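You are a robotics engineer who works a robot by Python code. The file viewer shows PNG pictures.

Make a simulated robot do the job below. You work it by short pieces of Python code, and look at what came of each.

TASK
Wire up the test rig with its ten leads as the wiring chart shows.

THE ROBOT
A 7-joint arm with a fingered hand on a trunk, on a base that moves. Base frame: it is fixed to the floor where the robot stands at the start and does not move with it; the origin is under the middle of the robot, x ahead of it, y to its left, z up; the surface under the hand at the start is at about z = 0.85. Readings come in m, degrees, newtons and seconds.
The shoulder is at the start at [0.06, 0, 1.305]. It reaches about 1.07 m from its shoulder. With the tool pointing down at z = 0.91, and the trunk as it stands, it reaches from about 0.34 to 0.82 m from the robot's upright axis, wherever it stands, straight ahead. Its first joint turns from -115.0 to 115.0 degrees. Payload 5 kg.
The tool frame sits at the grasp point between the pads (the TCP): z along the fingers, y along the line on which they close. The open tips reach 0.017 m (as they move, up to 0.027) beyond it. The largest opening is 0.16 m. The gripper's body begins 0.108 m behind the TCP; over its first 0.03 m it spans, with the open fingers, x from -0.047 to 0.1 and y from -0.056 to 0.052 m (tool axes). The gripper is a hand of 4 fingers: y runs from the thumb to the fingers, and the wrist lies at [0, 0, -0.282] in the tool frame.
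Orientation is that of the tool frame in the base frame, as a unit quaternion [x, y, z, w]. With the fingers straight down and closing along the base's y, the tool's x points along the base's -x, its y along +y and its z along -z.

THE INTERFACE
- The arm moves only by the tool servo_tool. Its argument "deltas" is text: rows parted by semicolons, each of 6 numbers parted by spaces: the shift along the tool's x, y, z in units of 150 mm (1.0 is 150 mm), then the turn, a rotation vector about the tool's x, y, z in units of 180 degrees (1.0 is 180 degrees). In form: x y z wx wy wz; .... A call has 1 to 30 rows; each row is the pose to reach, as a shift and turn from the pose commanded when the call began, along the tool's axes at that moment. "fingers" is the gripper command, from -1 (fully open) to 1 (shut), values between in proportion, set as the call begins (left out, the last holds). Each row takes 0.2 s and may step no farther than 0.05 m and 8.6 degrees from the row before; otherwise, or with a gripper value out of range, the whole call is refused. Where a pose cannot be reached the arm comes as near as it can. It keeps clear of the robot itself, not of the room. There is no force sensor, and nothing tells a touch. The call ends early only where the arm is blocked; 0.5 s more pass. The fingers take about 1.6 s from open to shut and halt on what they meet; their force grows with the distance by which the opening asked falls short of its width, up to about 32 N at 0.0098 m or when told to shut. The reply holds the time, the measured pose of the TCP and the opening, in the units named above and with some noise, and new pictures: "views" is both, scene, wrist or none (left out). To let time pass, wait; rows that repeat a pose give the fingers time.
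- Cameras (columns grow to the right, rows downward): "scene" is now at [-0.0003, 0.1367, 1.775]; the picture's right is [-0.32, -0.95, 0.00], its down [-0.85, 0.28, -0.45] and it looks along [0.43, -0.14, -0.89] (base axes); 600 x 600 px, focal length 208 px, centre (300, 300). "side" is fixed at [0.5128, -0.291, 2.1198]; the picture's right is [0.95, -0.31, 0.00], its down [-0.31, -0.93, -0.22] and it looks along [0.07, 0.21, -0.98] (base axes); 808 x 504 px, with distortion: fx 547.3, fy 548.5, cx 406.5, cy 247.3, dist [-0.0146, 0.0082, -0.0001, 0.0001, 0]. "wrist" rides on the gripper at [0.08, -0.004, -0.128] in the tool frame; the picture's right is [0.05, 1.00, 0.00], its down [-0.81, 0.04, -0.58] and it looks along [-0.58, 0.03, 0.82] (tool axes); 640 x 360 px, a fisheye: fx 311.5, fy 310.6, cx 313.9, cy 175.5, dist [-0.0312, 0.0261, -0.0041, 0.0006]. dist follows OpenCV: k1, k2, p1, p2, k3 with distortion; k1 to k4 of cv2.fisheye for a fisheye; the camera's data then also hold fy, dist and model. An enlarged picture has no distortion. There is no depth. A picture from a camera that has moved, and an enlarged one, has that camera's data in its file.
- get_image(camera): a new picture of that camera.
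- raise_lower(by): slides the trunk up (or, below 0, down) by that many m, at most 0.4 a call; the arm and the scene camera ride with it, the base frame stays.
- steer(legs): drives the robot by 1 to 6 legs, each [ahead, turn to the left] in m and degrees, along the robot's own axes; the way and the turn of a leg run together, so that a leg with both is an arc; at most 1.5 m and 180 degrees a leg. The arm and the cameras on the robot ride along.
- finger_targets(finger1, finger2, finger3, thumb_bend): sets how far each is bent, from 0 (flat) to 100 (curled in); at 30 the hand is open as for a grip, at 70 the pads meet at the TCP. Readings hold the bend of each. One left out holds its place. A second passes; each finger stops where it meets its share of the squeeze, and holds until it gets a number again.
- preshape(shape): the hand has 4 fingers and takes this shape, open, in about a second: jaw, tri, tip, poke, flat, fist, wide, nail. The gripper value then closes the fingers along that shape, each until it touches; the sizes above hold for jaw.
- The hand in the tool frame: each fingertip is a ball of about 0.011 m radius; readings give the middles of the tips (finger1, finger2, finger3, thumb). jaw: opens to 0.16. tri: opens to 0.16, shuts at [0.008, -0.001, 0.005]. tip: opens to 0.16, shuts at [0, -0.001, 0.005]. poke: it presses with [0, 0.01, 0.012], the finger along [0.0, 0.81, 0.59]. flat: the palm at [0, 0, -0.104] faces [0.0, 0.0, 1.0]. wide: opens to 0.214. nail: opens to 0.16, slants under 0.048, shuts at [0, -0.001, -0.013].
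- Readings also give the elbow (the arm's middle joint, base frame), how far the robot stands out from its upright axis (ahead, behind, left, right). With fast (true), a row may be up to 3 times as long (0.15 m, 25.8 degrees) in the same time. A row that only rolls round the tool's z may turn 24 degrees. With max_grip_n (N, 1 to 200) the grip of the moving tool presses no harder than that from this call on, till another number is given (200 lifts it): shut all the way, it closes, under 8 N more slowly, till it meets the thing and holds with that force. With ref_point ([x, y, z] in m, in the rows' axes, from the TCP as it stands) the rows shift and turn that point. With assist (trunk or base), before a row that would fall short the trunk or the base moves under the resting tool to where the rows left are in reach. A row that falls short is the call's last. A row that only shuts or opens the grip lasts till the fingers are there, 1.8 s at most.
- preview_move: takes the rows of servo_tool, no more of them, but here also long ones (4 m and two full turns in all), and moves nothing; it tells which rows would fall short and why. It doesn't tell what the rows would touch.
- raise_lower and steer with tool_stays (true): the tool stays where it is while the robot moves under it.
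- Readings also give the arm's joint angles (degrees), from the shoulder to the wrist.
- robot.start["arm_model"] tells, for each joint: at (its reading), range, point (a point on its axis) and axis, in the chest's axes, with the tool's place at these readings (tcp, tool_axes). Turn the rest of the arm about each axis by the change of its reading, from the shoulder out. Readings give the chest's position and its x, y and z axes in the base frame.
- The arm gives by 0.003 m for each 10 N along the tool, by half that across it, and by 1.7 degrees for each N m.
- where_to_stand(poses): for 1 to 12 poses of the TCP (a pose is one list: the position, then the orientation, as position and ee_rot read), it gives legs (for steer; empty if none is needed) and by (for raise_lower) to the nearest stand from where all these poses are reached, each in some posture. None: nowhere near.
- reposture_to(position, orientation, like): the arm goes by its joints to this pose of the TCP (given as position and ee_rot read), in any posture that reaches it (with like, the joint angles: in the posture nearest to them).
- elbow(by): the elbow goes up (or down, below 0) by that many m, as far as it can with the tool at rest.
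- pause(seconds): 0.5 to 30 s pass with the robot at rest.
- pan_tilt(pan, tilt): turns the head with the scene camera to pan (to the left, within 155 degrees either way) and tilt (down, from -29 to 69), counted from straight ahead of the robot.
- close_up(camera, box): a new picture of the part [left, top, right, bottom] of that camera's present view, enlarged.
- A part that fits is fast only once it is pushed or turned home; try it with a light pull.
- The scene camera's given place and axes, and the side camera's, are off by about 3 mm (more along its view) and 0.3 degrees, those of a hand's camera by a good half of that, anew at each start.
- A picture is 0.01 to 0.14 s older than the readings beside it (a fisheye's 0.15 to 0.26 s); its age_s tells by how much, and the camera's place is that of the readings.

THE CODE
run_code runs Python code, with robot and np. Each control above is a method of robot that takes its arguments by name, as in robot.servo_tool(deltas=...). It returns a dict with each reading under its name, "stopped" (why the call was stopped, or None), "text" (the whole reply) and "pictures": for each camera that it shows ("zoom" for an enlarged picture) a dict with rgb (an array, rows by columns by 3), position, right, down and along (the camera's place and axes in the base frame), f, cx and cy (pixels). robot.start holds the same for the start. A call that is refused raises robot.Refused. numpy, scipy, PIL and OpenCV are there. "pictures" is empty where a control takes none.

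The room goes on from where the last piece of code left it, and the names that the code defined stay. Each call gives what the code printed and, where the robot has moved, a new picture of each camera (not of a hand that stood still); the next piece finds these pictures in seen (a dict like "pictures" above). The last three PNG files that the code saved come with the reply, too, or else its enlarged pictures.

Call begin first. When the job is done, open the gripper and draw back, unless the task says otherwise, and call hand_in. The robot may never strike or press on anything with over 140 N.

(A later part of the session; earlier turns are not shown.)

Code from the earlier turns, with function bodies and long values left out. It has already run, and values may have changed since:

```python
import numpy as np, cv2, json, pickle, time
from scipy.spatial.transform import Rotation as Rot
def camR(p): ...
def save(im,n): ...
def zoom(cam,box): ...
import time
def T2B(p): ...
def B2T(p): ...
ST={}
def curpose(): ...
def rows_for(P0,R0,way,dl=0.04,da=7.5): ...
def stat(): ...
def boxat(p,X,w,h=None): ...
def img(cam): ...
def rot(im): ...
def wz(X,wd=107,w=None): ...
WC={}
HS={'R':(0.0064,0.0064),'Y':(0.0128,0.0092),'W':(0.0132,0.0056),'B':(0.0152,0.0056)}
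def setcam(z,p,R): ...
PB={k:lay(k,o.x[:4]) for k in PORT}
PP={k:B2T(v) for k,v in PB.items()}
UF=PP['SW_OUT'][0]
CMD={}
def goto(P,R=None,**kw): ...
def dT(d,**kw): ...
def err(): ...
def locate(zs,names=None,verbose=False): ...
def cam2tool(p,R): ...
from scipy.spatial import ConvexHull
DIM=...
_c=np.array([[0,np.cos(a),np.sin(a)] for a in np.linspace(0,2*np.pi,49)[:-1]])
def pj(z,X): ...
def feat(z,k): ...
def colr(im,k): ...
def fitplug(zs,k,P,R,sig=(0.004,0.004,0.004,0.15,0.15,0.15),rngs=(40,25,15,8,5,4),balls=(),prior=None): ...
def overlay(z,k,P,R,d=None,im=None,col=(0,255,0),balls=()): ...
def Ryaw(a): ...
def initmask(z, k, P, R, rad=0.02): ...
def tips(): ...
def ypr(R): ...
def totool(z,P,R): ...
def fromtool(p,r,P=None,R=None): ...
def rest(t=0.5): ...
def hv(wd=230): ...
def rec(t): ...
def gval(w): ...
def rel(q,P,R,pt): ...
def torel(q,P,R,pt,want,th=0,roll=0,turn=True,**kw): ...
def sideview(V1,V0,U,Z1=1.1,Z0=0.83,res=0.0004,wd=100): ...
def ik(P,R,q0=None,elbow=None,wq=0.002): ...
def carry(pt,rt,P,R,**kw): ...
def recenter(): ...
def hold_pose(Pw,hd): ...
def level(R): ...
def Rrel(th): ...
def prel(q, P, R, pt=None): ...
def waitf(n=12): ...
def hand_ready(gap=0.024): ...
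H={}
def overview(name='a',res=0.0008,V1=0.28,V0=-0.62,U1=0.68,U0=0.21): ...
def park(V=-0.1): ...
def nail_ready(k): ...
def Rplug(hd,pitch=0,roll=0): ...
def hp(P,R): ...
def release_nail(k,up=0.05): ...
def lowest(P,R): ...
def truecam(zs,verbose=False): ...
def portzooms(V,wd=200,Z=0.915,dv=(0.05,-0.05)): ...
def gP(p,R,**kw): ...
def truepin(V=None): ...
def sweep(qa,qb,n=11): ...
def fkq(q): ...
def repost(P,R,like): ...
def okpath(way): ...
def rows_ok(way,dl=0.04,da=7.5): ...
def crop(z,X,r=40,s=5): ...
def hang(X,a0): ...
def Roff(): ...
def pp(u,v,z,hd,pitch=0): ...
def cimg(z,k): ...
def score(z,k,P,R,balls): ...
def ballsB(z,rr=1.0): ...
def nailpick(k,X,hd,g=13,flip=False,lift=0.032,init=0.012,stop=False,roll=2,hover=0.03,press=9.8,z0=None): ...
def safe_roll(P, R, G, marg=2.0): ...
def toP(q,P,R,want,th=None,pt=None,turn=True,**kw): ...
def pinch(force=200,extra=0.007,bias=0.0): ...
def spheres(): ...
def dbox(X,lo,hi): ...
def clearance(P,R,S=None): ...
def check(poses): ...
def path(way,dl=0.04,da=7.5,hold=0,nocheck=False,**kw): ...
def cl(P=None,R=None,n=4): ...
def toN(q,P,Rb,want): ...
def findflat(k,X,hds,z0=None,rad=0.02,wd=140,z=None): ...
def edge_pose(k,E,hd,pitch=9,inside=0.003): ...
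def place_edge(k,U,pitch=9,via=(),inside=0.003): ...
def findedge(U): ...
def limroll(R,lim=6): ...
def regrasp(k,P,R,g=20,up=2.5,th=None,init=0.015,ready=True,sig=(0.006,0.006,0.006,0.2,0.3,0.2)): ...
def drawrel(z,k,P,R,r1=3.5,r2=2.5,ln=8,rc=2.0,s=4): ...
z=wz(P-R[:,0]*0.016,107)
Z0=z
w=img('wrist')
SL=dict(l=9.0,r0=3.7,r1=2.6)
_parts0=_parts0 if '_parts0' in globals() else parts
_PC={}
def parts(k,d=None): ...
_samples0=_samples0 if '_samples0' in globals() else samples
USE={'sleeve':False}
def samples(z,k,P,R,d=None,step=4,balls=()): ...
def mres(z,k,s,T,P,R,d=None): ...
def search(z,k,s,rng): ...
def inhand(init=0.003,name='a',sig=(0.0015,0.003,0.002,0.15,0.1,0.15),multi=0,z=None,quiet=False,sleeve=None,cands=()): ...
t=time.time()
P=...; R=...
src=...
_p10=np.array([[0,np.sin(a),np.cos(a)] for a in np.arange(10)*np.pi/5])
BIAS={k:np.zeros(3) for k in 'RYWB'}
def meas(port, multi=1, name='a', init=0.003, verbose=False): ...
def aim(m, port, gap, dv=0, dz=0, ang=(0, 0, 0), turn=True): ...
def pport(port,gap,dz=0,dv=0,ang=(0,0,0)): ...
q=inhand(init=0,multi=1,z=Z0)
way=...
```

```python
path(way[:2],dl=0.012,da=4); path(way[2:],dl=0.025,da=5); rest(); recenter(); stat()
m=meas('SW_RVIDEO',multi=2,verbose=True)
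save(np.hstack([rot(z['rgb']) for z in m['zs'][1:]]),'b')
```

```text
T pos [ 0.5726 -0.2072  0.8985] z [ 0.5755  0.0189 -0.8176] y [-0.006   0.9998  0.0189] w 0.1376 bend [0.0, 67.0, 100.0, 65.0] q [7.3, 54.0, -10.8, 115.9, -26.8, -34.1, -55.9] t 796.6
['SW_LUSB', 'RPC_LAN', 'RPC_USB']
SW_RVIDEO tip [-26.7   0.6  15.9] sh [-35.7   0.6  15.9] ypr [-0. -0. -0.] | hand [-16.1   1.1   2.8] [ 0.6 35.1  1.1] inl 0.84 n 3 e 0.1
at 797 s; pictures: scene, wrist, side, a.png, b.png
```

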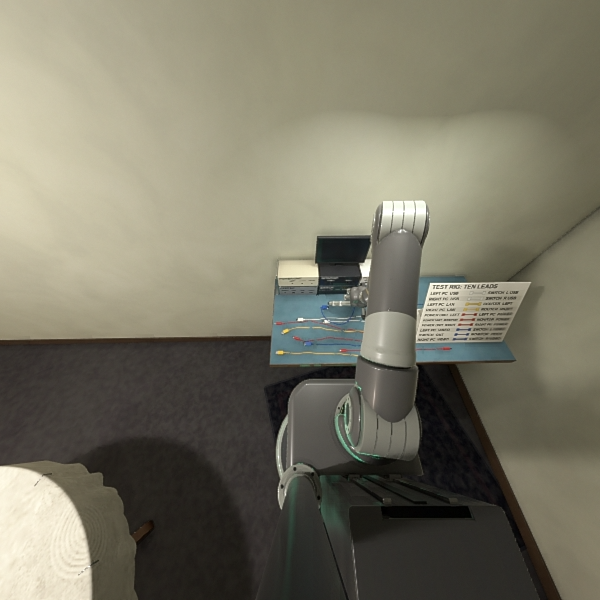

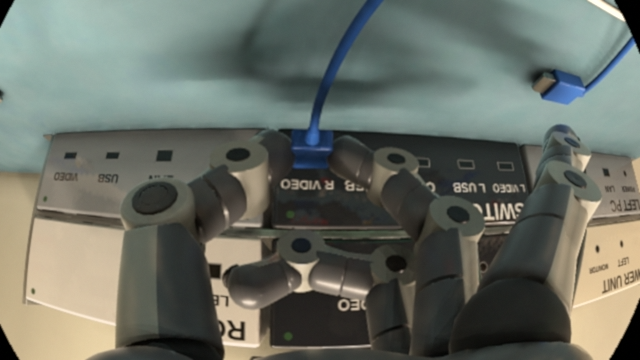

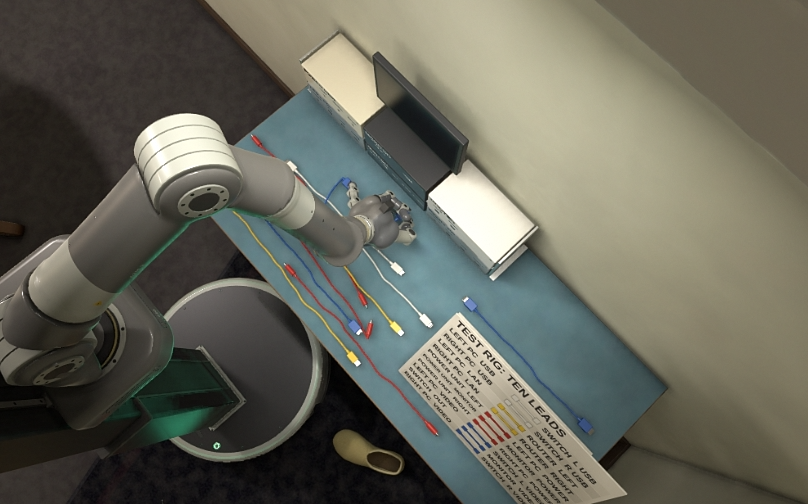

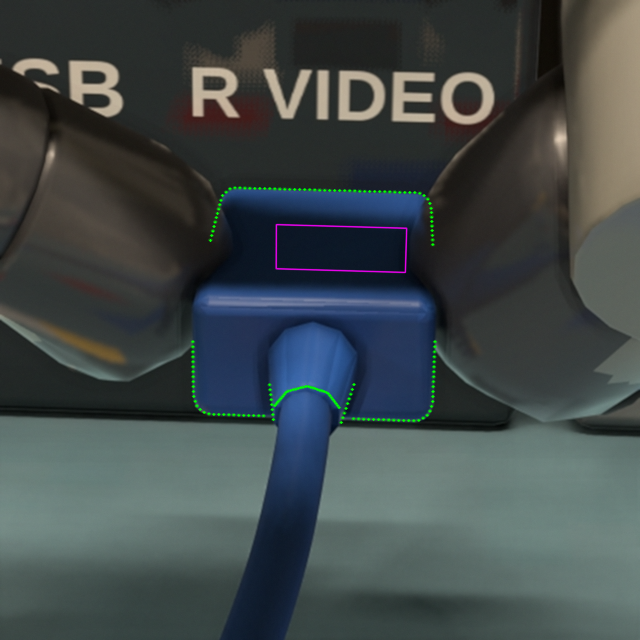

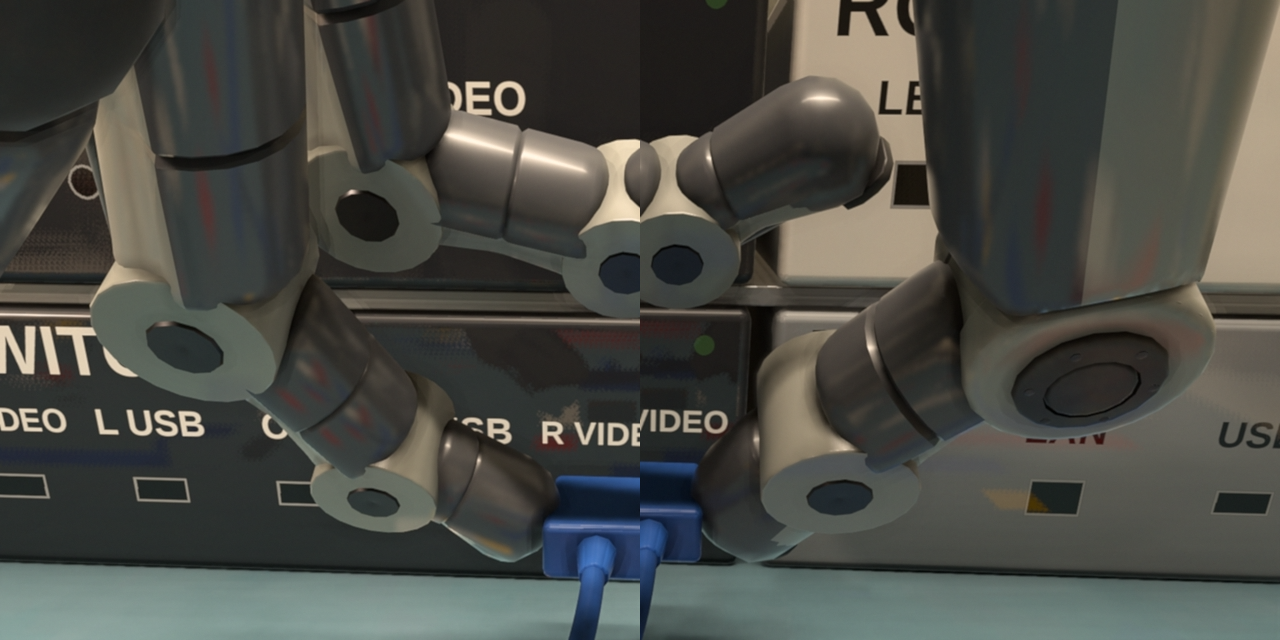

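```python
src=open('lib29.py').read().replace("[wz(T2B([UF,X[1]+d,0.915]),200) for d in (0.06,-0.06)]","[wz(T2B([UF,X[1]+d,0.895]),180) for d in (0.125,-0.14) if -0.47<X[1]+d<0.21]")
open('lib29.py','w').write(src); exec(src)
goto(*aim(m,'SW_RVIDEO',16),dl=0.008,hold=1); rest(); print(err())
m=meas('SW_RVIDEO',verbose=True)
save(np.hstack([rot(z['rgb']) for z in m['zs'][1:]]),'b')
print(B2T(m['Pt']-curpose()[0])*1000)
s=img('side'); save(zoom('side',boxat(s,PB['SW_RVIDEO'],135)),'c')
```

```text
(array([-1.4689, -1.3093,  1.4234]), array([-0.0488, -0.0089, -0.0976]))
['SW_RVIDEO', 'SW_LVIDEO', 'SW_LUSB', 'RPC_USB', 'RPC_VIDEO']
SW_RVIDEO tip [-15.5  -0.8  -0.1] sh [-24.5  -0.8  -0.1] ypr [-0.1 -0.1  0. ] | hand [-16.7   1.1   3. ] [ 0.6 34.9  1.1] inl 0.85 n 5 e 1.2
[ 1.6874  0.7834 -0.913 ]
at 798 s; pictures: scene, wrist, side, a.png, b.png, c.png
```

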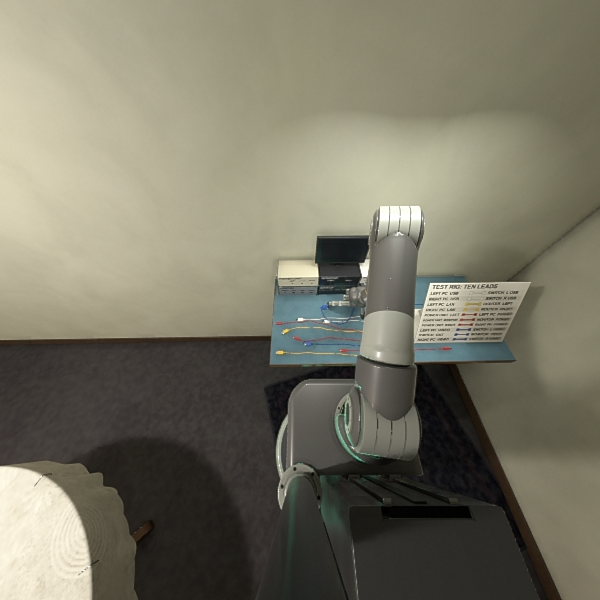

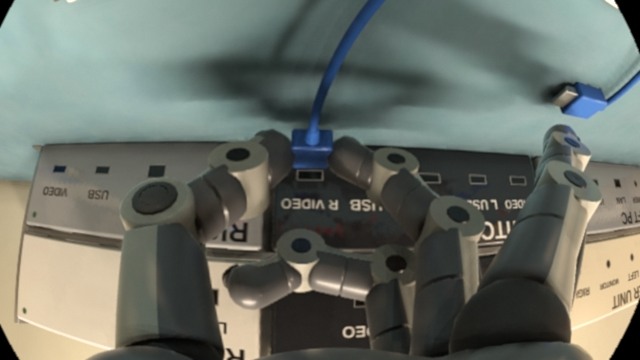

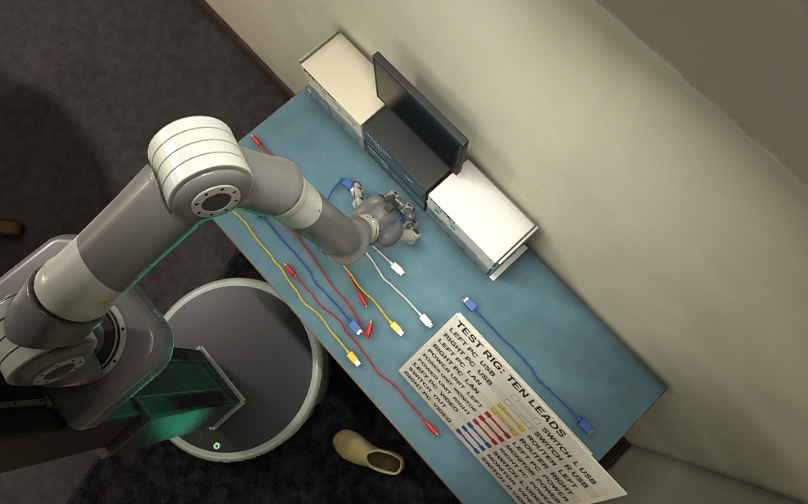

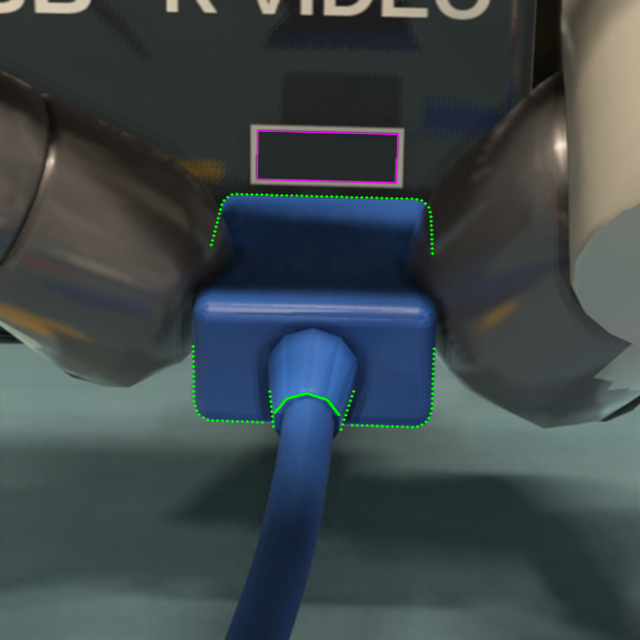

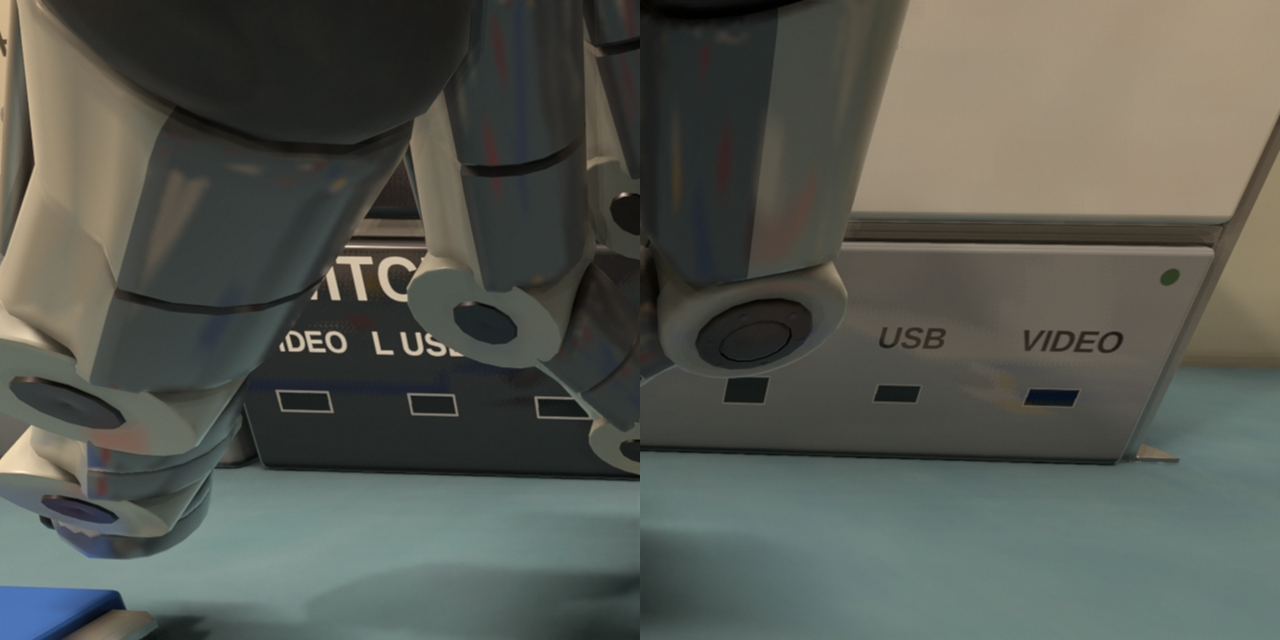

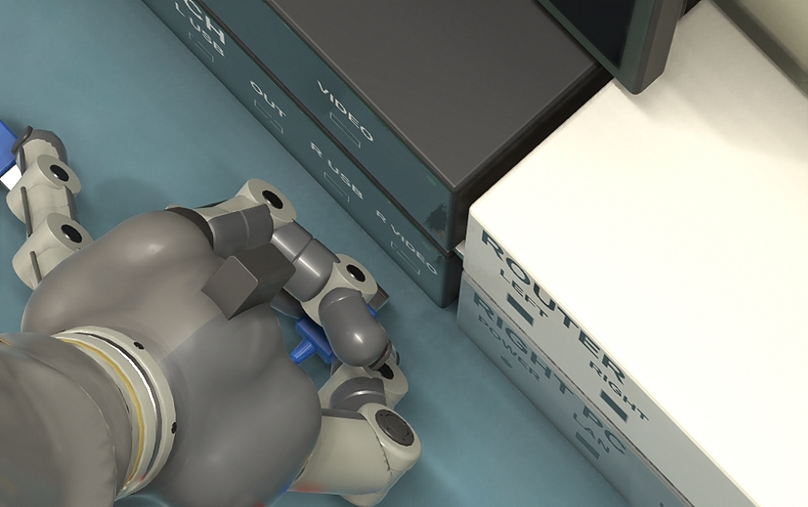

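```python
goto(*aim(m,'SW_RVIDEO',4,turn=False),dl=0.004,hold=1); rest(); print(err())
m=meas('SW_RVIDEO',verbose=True); im0=m['im']
if np.abs(m['tip'][1:]).max()<0.9:
    a=aim(m,'SW_RVIDEO',1.5,turn=False); b=aim(m,'SW_RVIDEO',-5,turn=False)
    path([a,b],dl=0.002,hold=1); rest(); print(err(),ST['bend'])
    m=meas('SW_RVIDEO',verbose=True)
    save(np.hstack([im0,m['im']]),'a')
```

```text
(array([-0.9231, -0.7152,  0.822 ]), array([-0.0488, -0.0089, -0.0976]))
['SW_LVIDEO', 'SW_LUSB', 'SW_OUT', 'RPC_LAN', 'RPC_USB', 'RPC_VIDEO']
SW_RVIDEO tip [-4.3 -0.1  0.8] sh [-13.3  -0.    0.8] ypr [-0.2 -0.3 -0.1] | hand [-16.1   1.1   2.7] [ 0.7 34.8  1.2] inl 0.79 n 6 e 0.4
(array([-2.8823, -1.0061,  0.7425]), array([ 0.0581, -0.0317, -0.064 ])) [0.0, 65.0, 100.0, 67.0]
['SW_LUSB', 'SW_OUT', 'RPC_LAN', 'RPC_USB', 'RPC_VIDEO']
SW_RVIDEO tip [0.2 0.2 0.9] sh [-8.7  0.9 -0. ] ypr [-4.9 -5.6 -1.6] | hand [-11.6  -0.3   3.9] [ 5.3 29.5  3.2] inl 0.69 n 5 e 0.4
at 802 s; pictures: scene, wrist, side, a.png
```

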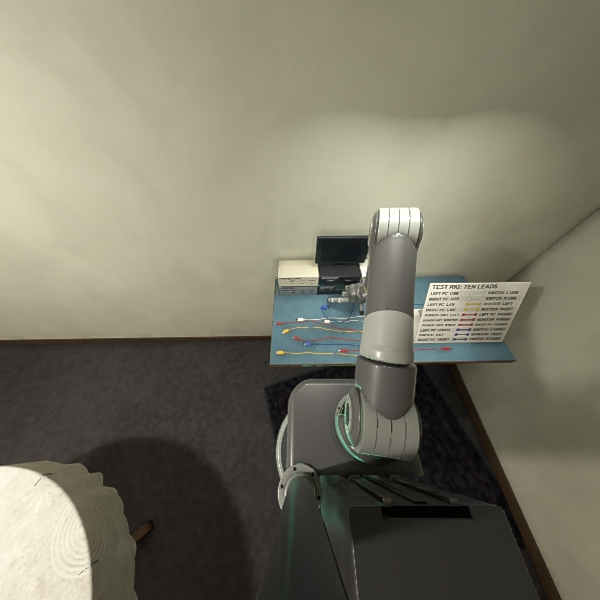

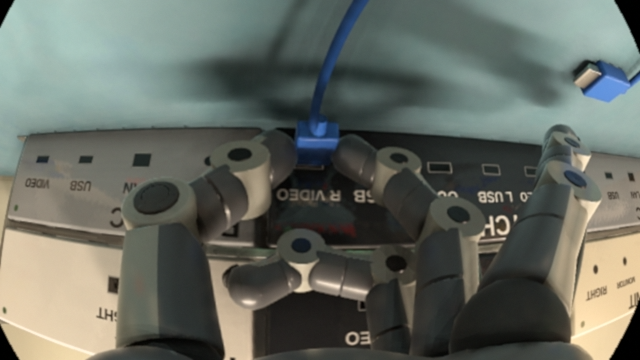

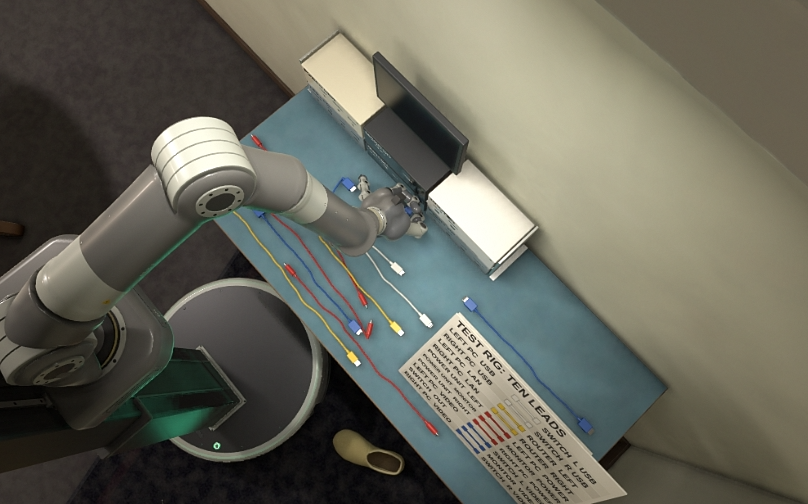

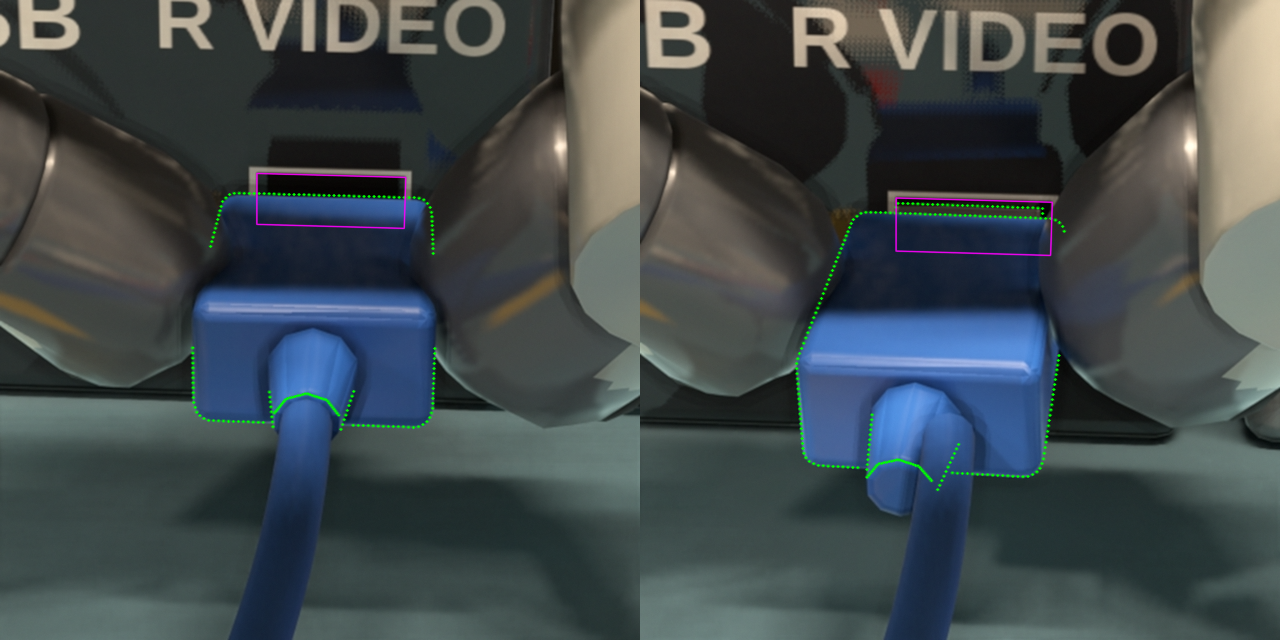

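```python
mA=meas('SW_RVIDEO',multi=2); mB=meas('SW_RVIDEO',multi=2)
dT([-0.009,0,0],dl=0.003,hold=1); rest(); print(ST['bend'],tips())
m=meas('SW_RVIDEO',multi=2)
save(np.hstack([mA['im'],mB['im'],m['im']]),'a')
def mirror_overlay(m,gain=2.5):
    z=m['zs'][0]; k=H['k']; p,R=m['Pt']+m['Rt']@WC['p'],m['Rt']@camR(dict(right=WC['tright'],down=WC['tdown'],along=WC['talong'])); zt=setcam(z,p,R)
    im=np.clip(z['rgb'].astype(float)*gain,0,255).astype(np.uint8); d=DIM[k]
    def box(x0,x1,w,h): 
        c=[[x,a*w/2,b*h/2] for x in (x0,x1) for a,b in((-1,-1),(-1,1),(1,1),(1,-1))]; return np.array(c)/1000
    o=im.copy()
    for bx,col in ((box(-d['L'],0,d['W'],d['H']),(0,255,0)),(box(0,d['l'],d['w'],d['h']),(255,255,0))):
        X=B2T(bx@m['R'].T+m['P']); X[:,0]=2*UF-X[:,0]; u=np.round(pj(zt,T2B(X))*16).astype(np.int32)
        for a,b in [(i,(i+1)%4) for i in range(4)]+[(4+i,4+(i+1)%4) for i in range(4)]+[(i,i+4) for i in range(4)]: cv2.line(o,tuple(u[a]),tuple(u[b]),col,1,cv2.LINE_AA,4)
    return np.hstack([rot(im)[:330,120:520],rot(o)[:330,120:520]])
save(cv2.resize(mirror_overlay(m),None,fx=1.8,fy=1.8),'b')
```

```text
SW_RVIDEO tip [0.3 0.1 0.8] sh [-8.6  0.9 -0.1] ypr [-4.9 -5.6 -1.6] | hand [-11.6  -0.3   4. ] [ 5.3 29.6  3.1] inl 0.68 n 5 e 0.4
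SW_RVIDEO tip [0.4 0.1 0.8] sh [-8.6  0.9 -0.1] ypr [-4.9 -5.6 -1.6] | hand [-11.7  -0.3   4. ] [ 5.4 29.5  3.2] inl 0.71 n 5 e 0.5
[0.0, 67.0, 100.0, 65.0] (array([-0.0002,  0.0172,  0.0059]), array([-0.0001, -0.0211,  0.0024]))
SW_RVIDEO tip [-7.2  1.9 -0.8] sh [-16.2   2.   -1.2] ypr [-0.7 -3.   1.8] | hand [-12.4  -0.7   4.2] [ 1.2 32.3 -0.7] inl 0.72 n 6 e 0.6
at 804 s; pictures: scene, wrist, side, a.png, b.png
```

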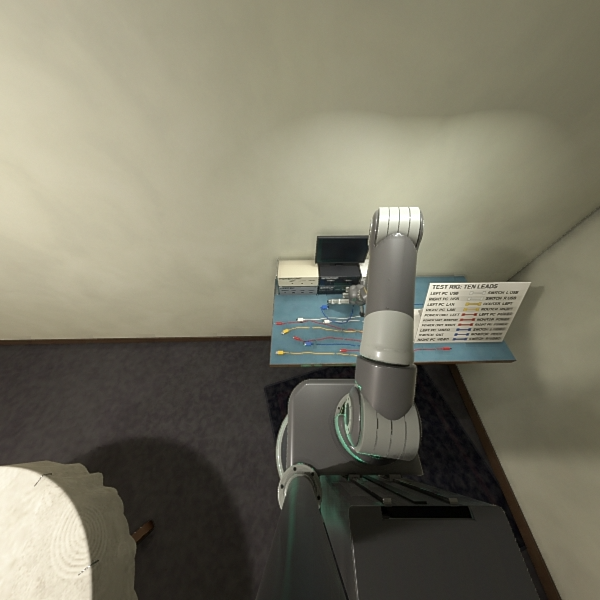

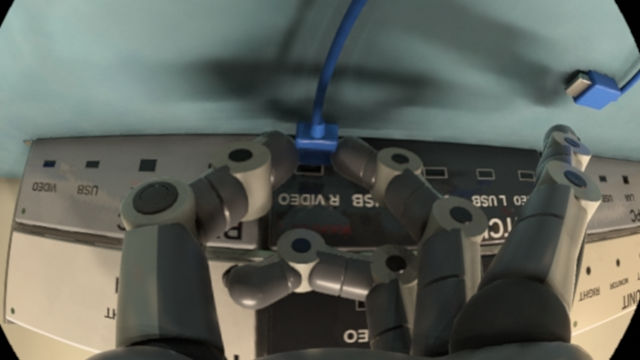

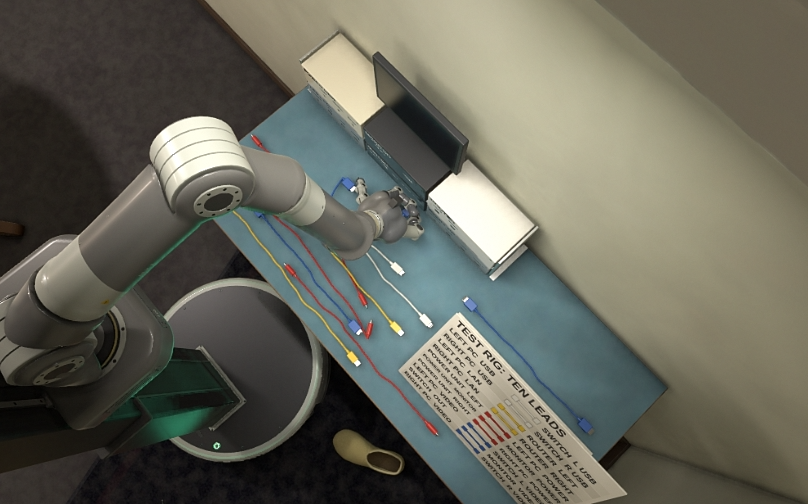

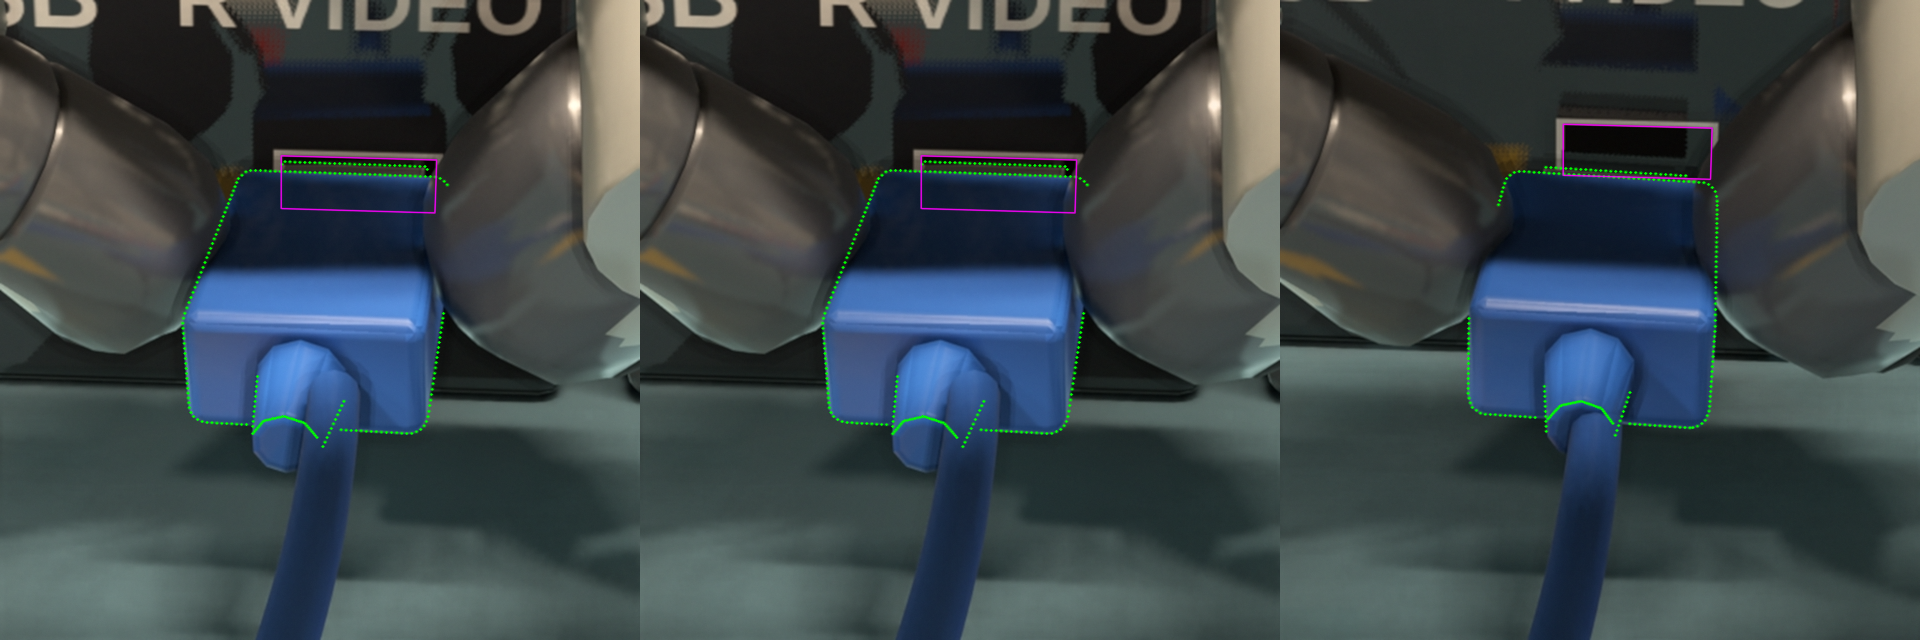

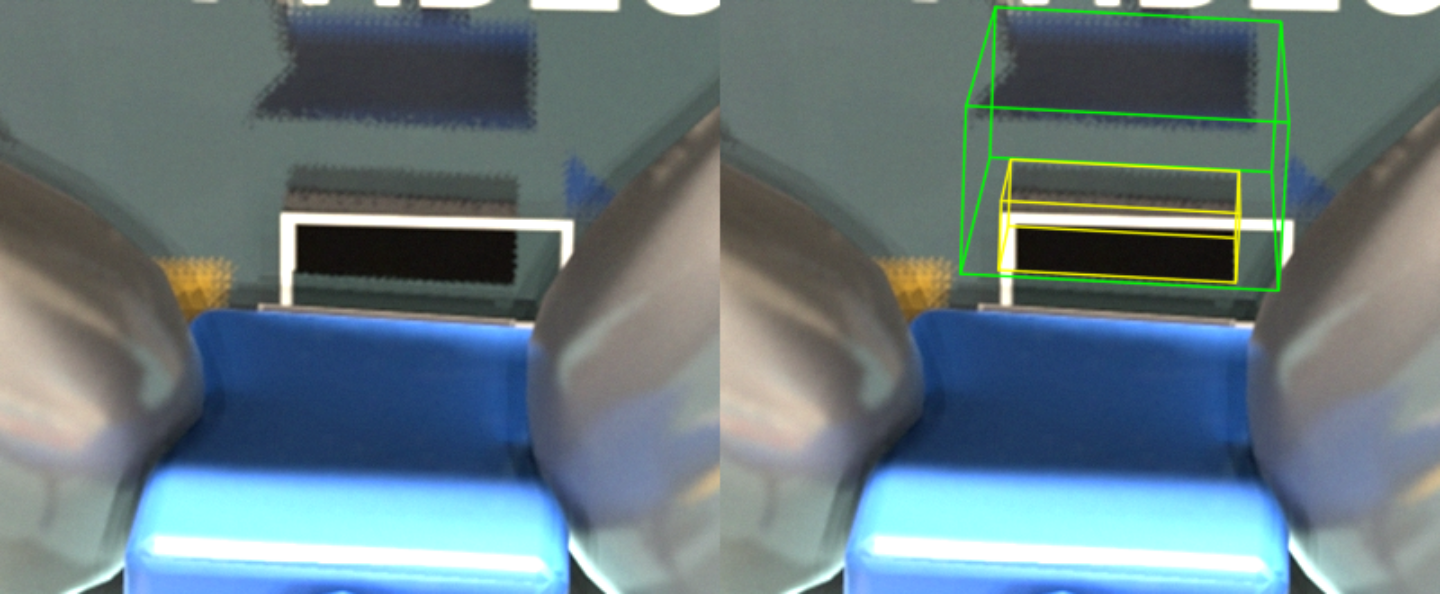

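```python
def tooltrue(port):
    X=PP[port]; zs=[wz(T2B([UF,X[1]+d,0.895]),180) for d in (0.125,-0.14) if -0.47<X[1]+d<0.21]
    r=locate(zs); return cam2tool(r[0],r[1])
ANG=(0,-2,0)
P1,R1=aim(m,'SW_RVIDEO',7,ang=ANG); goto(P1,R1,dl=0.003,hold=1); rest()
m=meas('SW_RVIDEO'); P1,R1=aim(m,'SW_RVIDEO',3,turn=False); pt0=m['Rt'].T@(m['P']+m['R'][:,0]*0.009-m['Pt'])
for d in [(0,0),(0,0),(0,0),(0,0.3),(0,0.6),(0,0.9),(0.3,0),(0.6,0),(0.9,0),(0,-0.4),(-0.4,0),(0,0)]:
    Q=P1+T2B([0,d[0],d[1]])/1000
    path([(Q+T2B([-0.005,0,0]),R1),(Q+T2B([-0.005,0,0]),R1),(Q,R1)],dl=0.0026,hold=1); rest()
    Pt,Rt=tooltrue('SW_RVIDEO'); print(d,((B2T(Pt+Rt@pt0)-PP['SW_RVIDEO'])*1000).round(2),err()[0].round(1),ST['joint angles'])
```

```text
SW_RVIDEO tip [-6.4 -1.  -0.5] sh [-15.4  -0.8  -0.9] ypr [-1.1 -2.3 -1.5] | hand [-13.1  -0.    5. ] [ 2.5 31.9  1. ] inl 0.83 n 5 e 0.5
(0, 0) [-3.57 -0.2  -0.04] [-1.1 -0.8  0.1] [6.2, 57.0, -10.7, 110.2, -28.6, -30.0, -55.8]
(0, 0) [-3.7  -0.04 -0.38] [-0.5 -0.5  0.3] [6.1, 57.1, -10.8, 110.2, -28.6, -30.0, -55.8]
(0, 0) [-2.97  0.04  0.09] [-0.4 -0.9 -0.4] [6.1, 57.0, -10.7, 110.2, -28.7, -29.9, -55.8]
(0, 0.3) [-3.19  0.13 -0.61] [ 0.4 -0.1 -0.7] [6.1, 57.1, -10.8, 110.2, -28.6, -30.0, -55.8]
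(0, 0.6) [-3.04 -0.29  0.49] [ 0.2 -0.6  0.9] [6.2, 57.0, -10.7, 110.2, -28.8, -29.9, -55.7]
(0, 0.9) [-2.94  0.8  -0.12] [-0.8 -0.6 -0.3] [6.0, 57.1, -10.8, 110.2, -28.6, -29.9, -55.7]
(0.3, 0) [-3.09  0.03  0.68] [-0.5 -0.3  0.9] [6.1, 57.0, -10.8, 110.2, -28.8, -29.9, -55.7]
(0.6, 0) [-2.94 -0.07 -0.17] [ 0.  -1.3  2.3] [6.1, 57.1, -10.8, 110.1, -28.7, -29.9, -55.7]
(0.9, 0) [-2.71  0.5   0.25] [ 0.2 -1.   2.7] [6.0, 57.0, -10.8, 110.2, -28.7, -29.9, -55.7]
(0, -0.4) [-2.96 -0.32 -0.93] [-0.6 -1.1 -0.2] [6.1, 57.2, -10.8, 110.1, -28.7, -30.0, -55.6]
(-0.4, 0) [-3.44 -0.7  -0.46] [-0.5 -0.8  0.3] [6.1, 57.1, -10.8, 110.2, -28.8, -30.0, -55.6]
(0, 0) [-2.53 -0.61  0.77] [-0.5 -2.   0.1] [6.2, 57.0, -10.8, 110.1, -29.0, -29.8, -55.5]
at 827 s; pictures: scene, wrist, side, a.png
```

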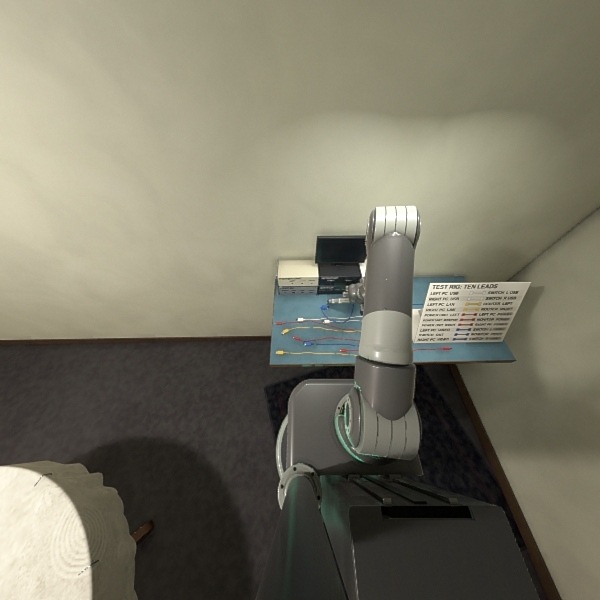

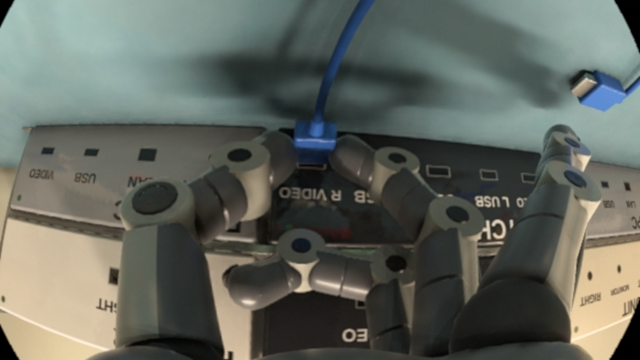

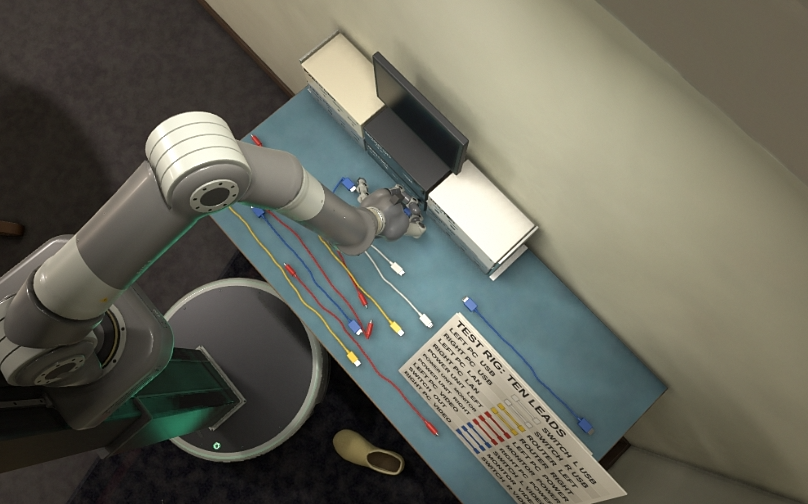

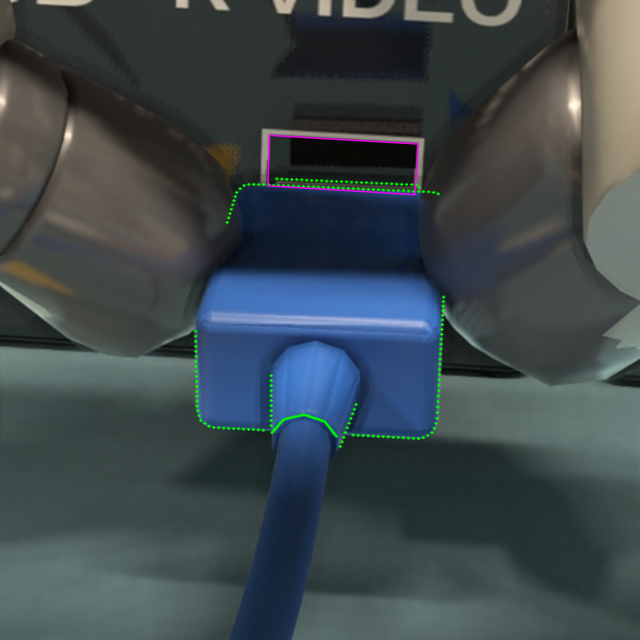

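```python
def show(tag):
    Pt,Rt=tooltrue('SW_RVIDEO'); print(tag,((B2T(Pt+Rt@pt0)-PP['SW_RVIDEO'])*1000).round(2),ST['joint angles'])
show('again'); rest(); show('rest')
for d in [(-1,0,0),(-1,0,0),(-1,0,0),(1,0,0),(1,0,0),(0,0,-0.4),(0,0,-0.4),(0,0.4,0),(0,0.4,0),(0,0,0),(-1.5,0,0),(1.5,0,0)]:
    dT(np.array(d)/1000,hold=1); show(d)
m=meas('SW_RVIDEO'); print(ST['bend'],tips())
```

```text
again [-2.53 -0.61  0.77] [6.2, 57.0, -10.8, 110.1, -29.0, -29.8, -55.5]
rest [-2.64 -0.58  0.73] [6.2, 57.0, -10.8, 110.1, -29.0, -29.8, -55.5]
(-1, 0, 0) [-2.62 -0.55  0.71] [6.1, 57.0, -10.8, 110.3, -28.8, -30.0, -55.6]
(-1, 0, 0) [-3.97 -0.48  0.43] [6.1, 56.9, -10.9, 110.4, -28.7, -30.2, -55.7]
(-1, 0, 0) [-4.61 -0.46  0.4 ] [6.0, 56.9, -10.9, 110.6, -28.5, -30.3, -55.7]
(1, 0, 0) [-5.44 -0.45  0.27] [6.0, 56.9, -10.9, 110.6, -28.5, -30.3, -55.7]
(1, 0, 0) [-5.25 -0.49  0.27] [6.1, 57.0, -10.9, 110.3, -28.7, -30.1, -55.6]
(0, 0, -0.4) [-4.34 -0.47 -0.14] [6.1, 57.2, -10.9, 110.2, -28.6, -30.2, -55.7]
(0, 0, -0.4) [-4.21 -0.46 -1.13] [6.1, 57.2, -10.9, 110.2, -28.6, -30.2, -55.7]
(0, 0.4, 0) [-4.21 -0.47 -1.06] [6.1, 57.2, -10.9, 110.2, -28.6, -30.2, -55.7]
(0, 0.4, 0) [-4.12 -0.27 -1.04] [5.9, 57.2, -10.9, 110.3, -28.4, -30.2, -55.7]
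(0, 0, 0) [-4.15  0.52 -1.27] [5.9, 57.2, -10.9, 110.3, -28.4, -30.2, -55.7]
(-1.5, 0, 0) [-5.05  0.5  -0.35] [5.9, 57.1, -11.0, 110.6, -28.2, -30.4, -55.8]
(1.5, 0, 0) [-5.28  0.57 -0.99] [5.9, 57.2, -10.9, 110.3, -28.4, -30.3, -55.7]
SW_RVIDEO tip [-5.1  0.5 -1.1] sh [-14.1   0.6  -1.5] ypr [-1.2 -2.4 -1.2] | hand [-13.3   0.1   5.2] [ 2.5 31.8  0.7] inl 0.74 n 5 e 0.5
[0.0, 66.0, 100.0, 65.0] (array([0.0001, 0.0166, 0.0065]), array([ 0.0001, -0.0201,  0.002 ]))
at 833 s; pictures: scene, wrist, side, a.png
```

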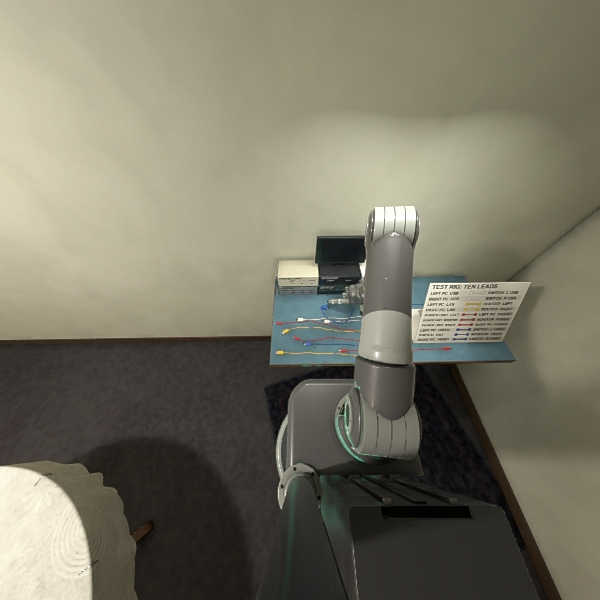

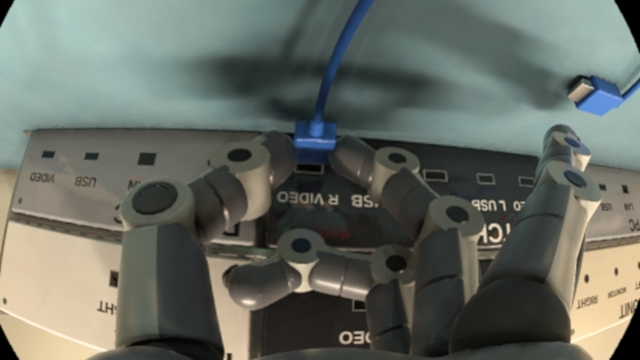

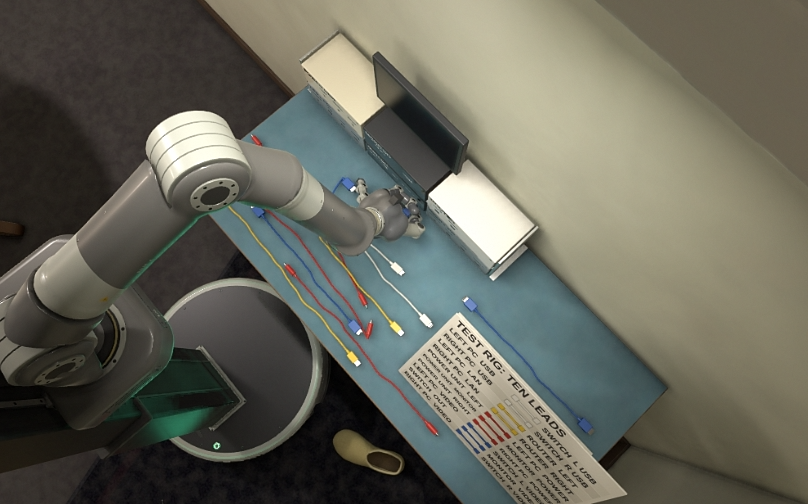

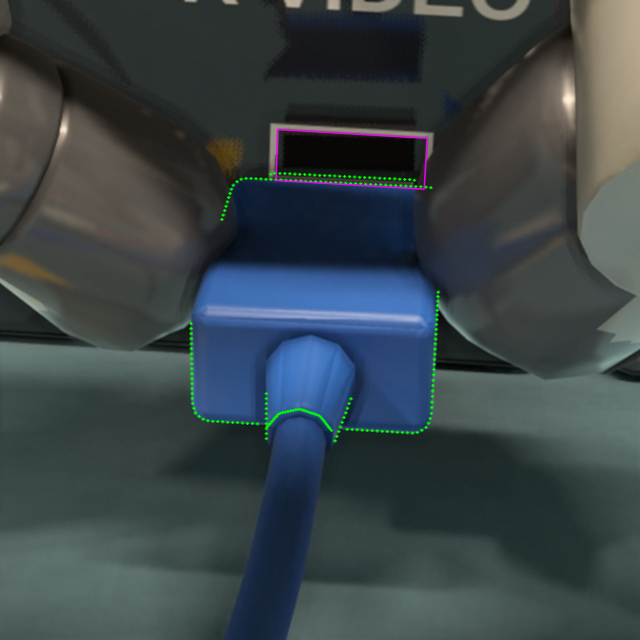

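```python
src='''
def servo_in(port,m=None,tol=0.35,n=16,off=(0,0),enter=2.0,multi=0):
    pushed=False; fails=0
    for i in range(n):
        if m is None: m=meas(port,multi=multi,init=0)
        e=m['tip']-[0,off[0],off[1]]; ok=abs(e[1])<tol and abs(e[2])<tol
        if e[0]>1.2: print('entered'); return m
        if pushed:
            fails+=1
            if fails>=2: dT([-0.0025,0,0],hold=1); rest(); print('blocked twice'); return None
            d=np.array([-2.5,-0.7*e[1],-0.7*e[2]]); pushed=False
        elif e[0]<-2.3: d=np.array([min(-e[0]-1.4,3.0),-0.8*e[1],-0.8*e[2]])
        elif not ok: d=np.array([0.0 if e[0]<-0.7 else -0.8,-0.7*e[1]*(abs(e[1])>0.2),-0.7*e[2]*(abs(e[2])>0.2)])
        else: d=np.array([-e[0]+enter,0,0]); pushed=True
        dT(d/1000,dl=0.0012,hold=1); rest(); m=None
    print('no luck'); return None
'''
open('lib30.py','w').write(src); exec(src)
m=servo_in('SW_RVIDEO',m); print(ST['bend'],tips())
```

```text
SW_RVIDEO tip [-0.8  0.4 -0.4] sh [-9.8  0.6 -0.8] ypr [-1.1 -2.4 -1.2] | hand [-13.    0.1   5.1] [ 2.5 31.9  0.7] inl 0.86 n 5 e 0.4
SW_RVIDEO tip [-0.8  0.4  0.5] sh [-9.7  0.6  0.1] ypr [-1.1 -2.5 -1.1] | hand [-12.9   0.1   5. ] [ 2.5 32.   0.7] inl 0.86 n 5 e 0.4
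SW_RVIDEO tip [-0.9  0.4  0.4] sh [-9.8  0.6  0. ] ypr [-1.1 -2.4 -1.2] | hand [-12.9   0.1   5. ] [ 2.5 32.   0.7] inl 0.92 n 5 e 0.4
SW_RVIDEO tip [-1.7 -0.6  0.2] sh [-10.7  -0.4  -0.1] ypr [-1.1 -2.1 -1.1] | hand [-12.9   0.1   5. ] [ 2.5 32.   0.7] inl 0.92 n 5 e 0.5
SW_RVIDEO tip [-1.7 -0.5  0.2] sh [-10.6  -0.4  -0.1] ypr [-1.1 -2.2 -1.1] | hand [-13.    0.1   5. ] [ 2.5 32.   0.7] inl 0.89 n 5 e 0.5
SW_RVIDEO tip [-1.7 -0.5  0.2] sh [-10.7  -0.4  -0.1] ypr [-1.1 -2.1 -1.1] | hand [-12.9   0.1   5. ] [ 2.5 32.   0.7] inl 0.92 n 5 e 0.5
SW_RVIDEO tip [-1.5  0.4 -1. ] sh [-10.5   0.6  -1.4] ypr [-1.1 -2.2 -1.1] | hand [-13.    0.1   5.1] [ 2.5 31.9  0.7] inl 0.86 n 5 e 0.4
SW_RVIDEO tip [-1.3  0.4 -0. ] sh [-10.2   0.6  -0.4] ypr [-1.1 -2.2 -1.1] | hand [-13.    0.1   5. ] [ 2.5 32.   0.6] inl 0.89 n 5 e 0.5
SW_RVIDEO tip [-1.3  0.4 -0.1] sh [-10.3   0.6  -0.4] ypr [-1.1 -2.2 -1.1] | hand [-12.9   0.1   5. ] [ 2.5 32.   0.6] inl 0.90 n 5 e 0.4
SW_RVIDEO tip [-1.2 -0.5 -0.2] sh [-10.2  -0.4  -0.6] ypr [-1.1 -2.3 -1.1] | hand [-12.9   0.1   5. ] [ 2.5 32.   0.6] inl 0.90 n 5 e 0.4
SW_RVIDEO tip [-1.1 -0.5  0.7] sh [-10.1  -0.4   0.3] ypr [-1.1 -2.2 -1.1] | hand [-12.9   0.1   5. ] [ 2.4 32.   0.6] inl 0.91 n 5 e 0.5
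SW_RVIDEO tip [-1.2  0.1 -0.4] sh [-10.1   0.2  -0.7] ypr [-1.1 -2.  -1.1] | hand [-12.9   0.1   5. ] [ 2.4 32.   0.6] inl 0.91 n 5 e 0.4
SW_RVIDEO tip [-1.1  0.  -0.3] sh [-10.1   0.2  -0.7] ypr [-1.1 -2.1 -1.1] | hand [-12.9   0.1   5. ] [ 2.5 32.   0.6] inl 0.93 n 5 e 0.4
SW_RVIDEO tip [-0.   0.6  0.6] sh [-9.   0.8  0.4] ypr [-1.3 -1.4 -0.9] | hand [-12.2   0.3   4.7] [ 2.7 32.8  0.4] inl 0.87 n 5 e 0.4
SW_RVIDEO tip [-0.3  0.5  0.6] sh [-9.3  0.7 -0.1] ypr [-0.8 -4.2 -0.3] | hand [-12.8   0.3   4.9] [ 2.2 30.2 -0.1] inl 0.82 n 5 e 0.5
no luck
[0.0, 66.0, 100.0, 65.0] (array([0.0001, 0.0166, 0.0065]), array([ 0.0006, -0.0204,  0.003 ]))
at 851 s; pictures: scene, wrist, side, a.png
```

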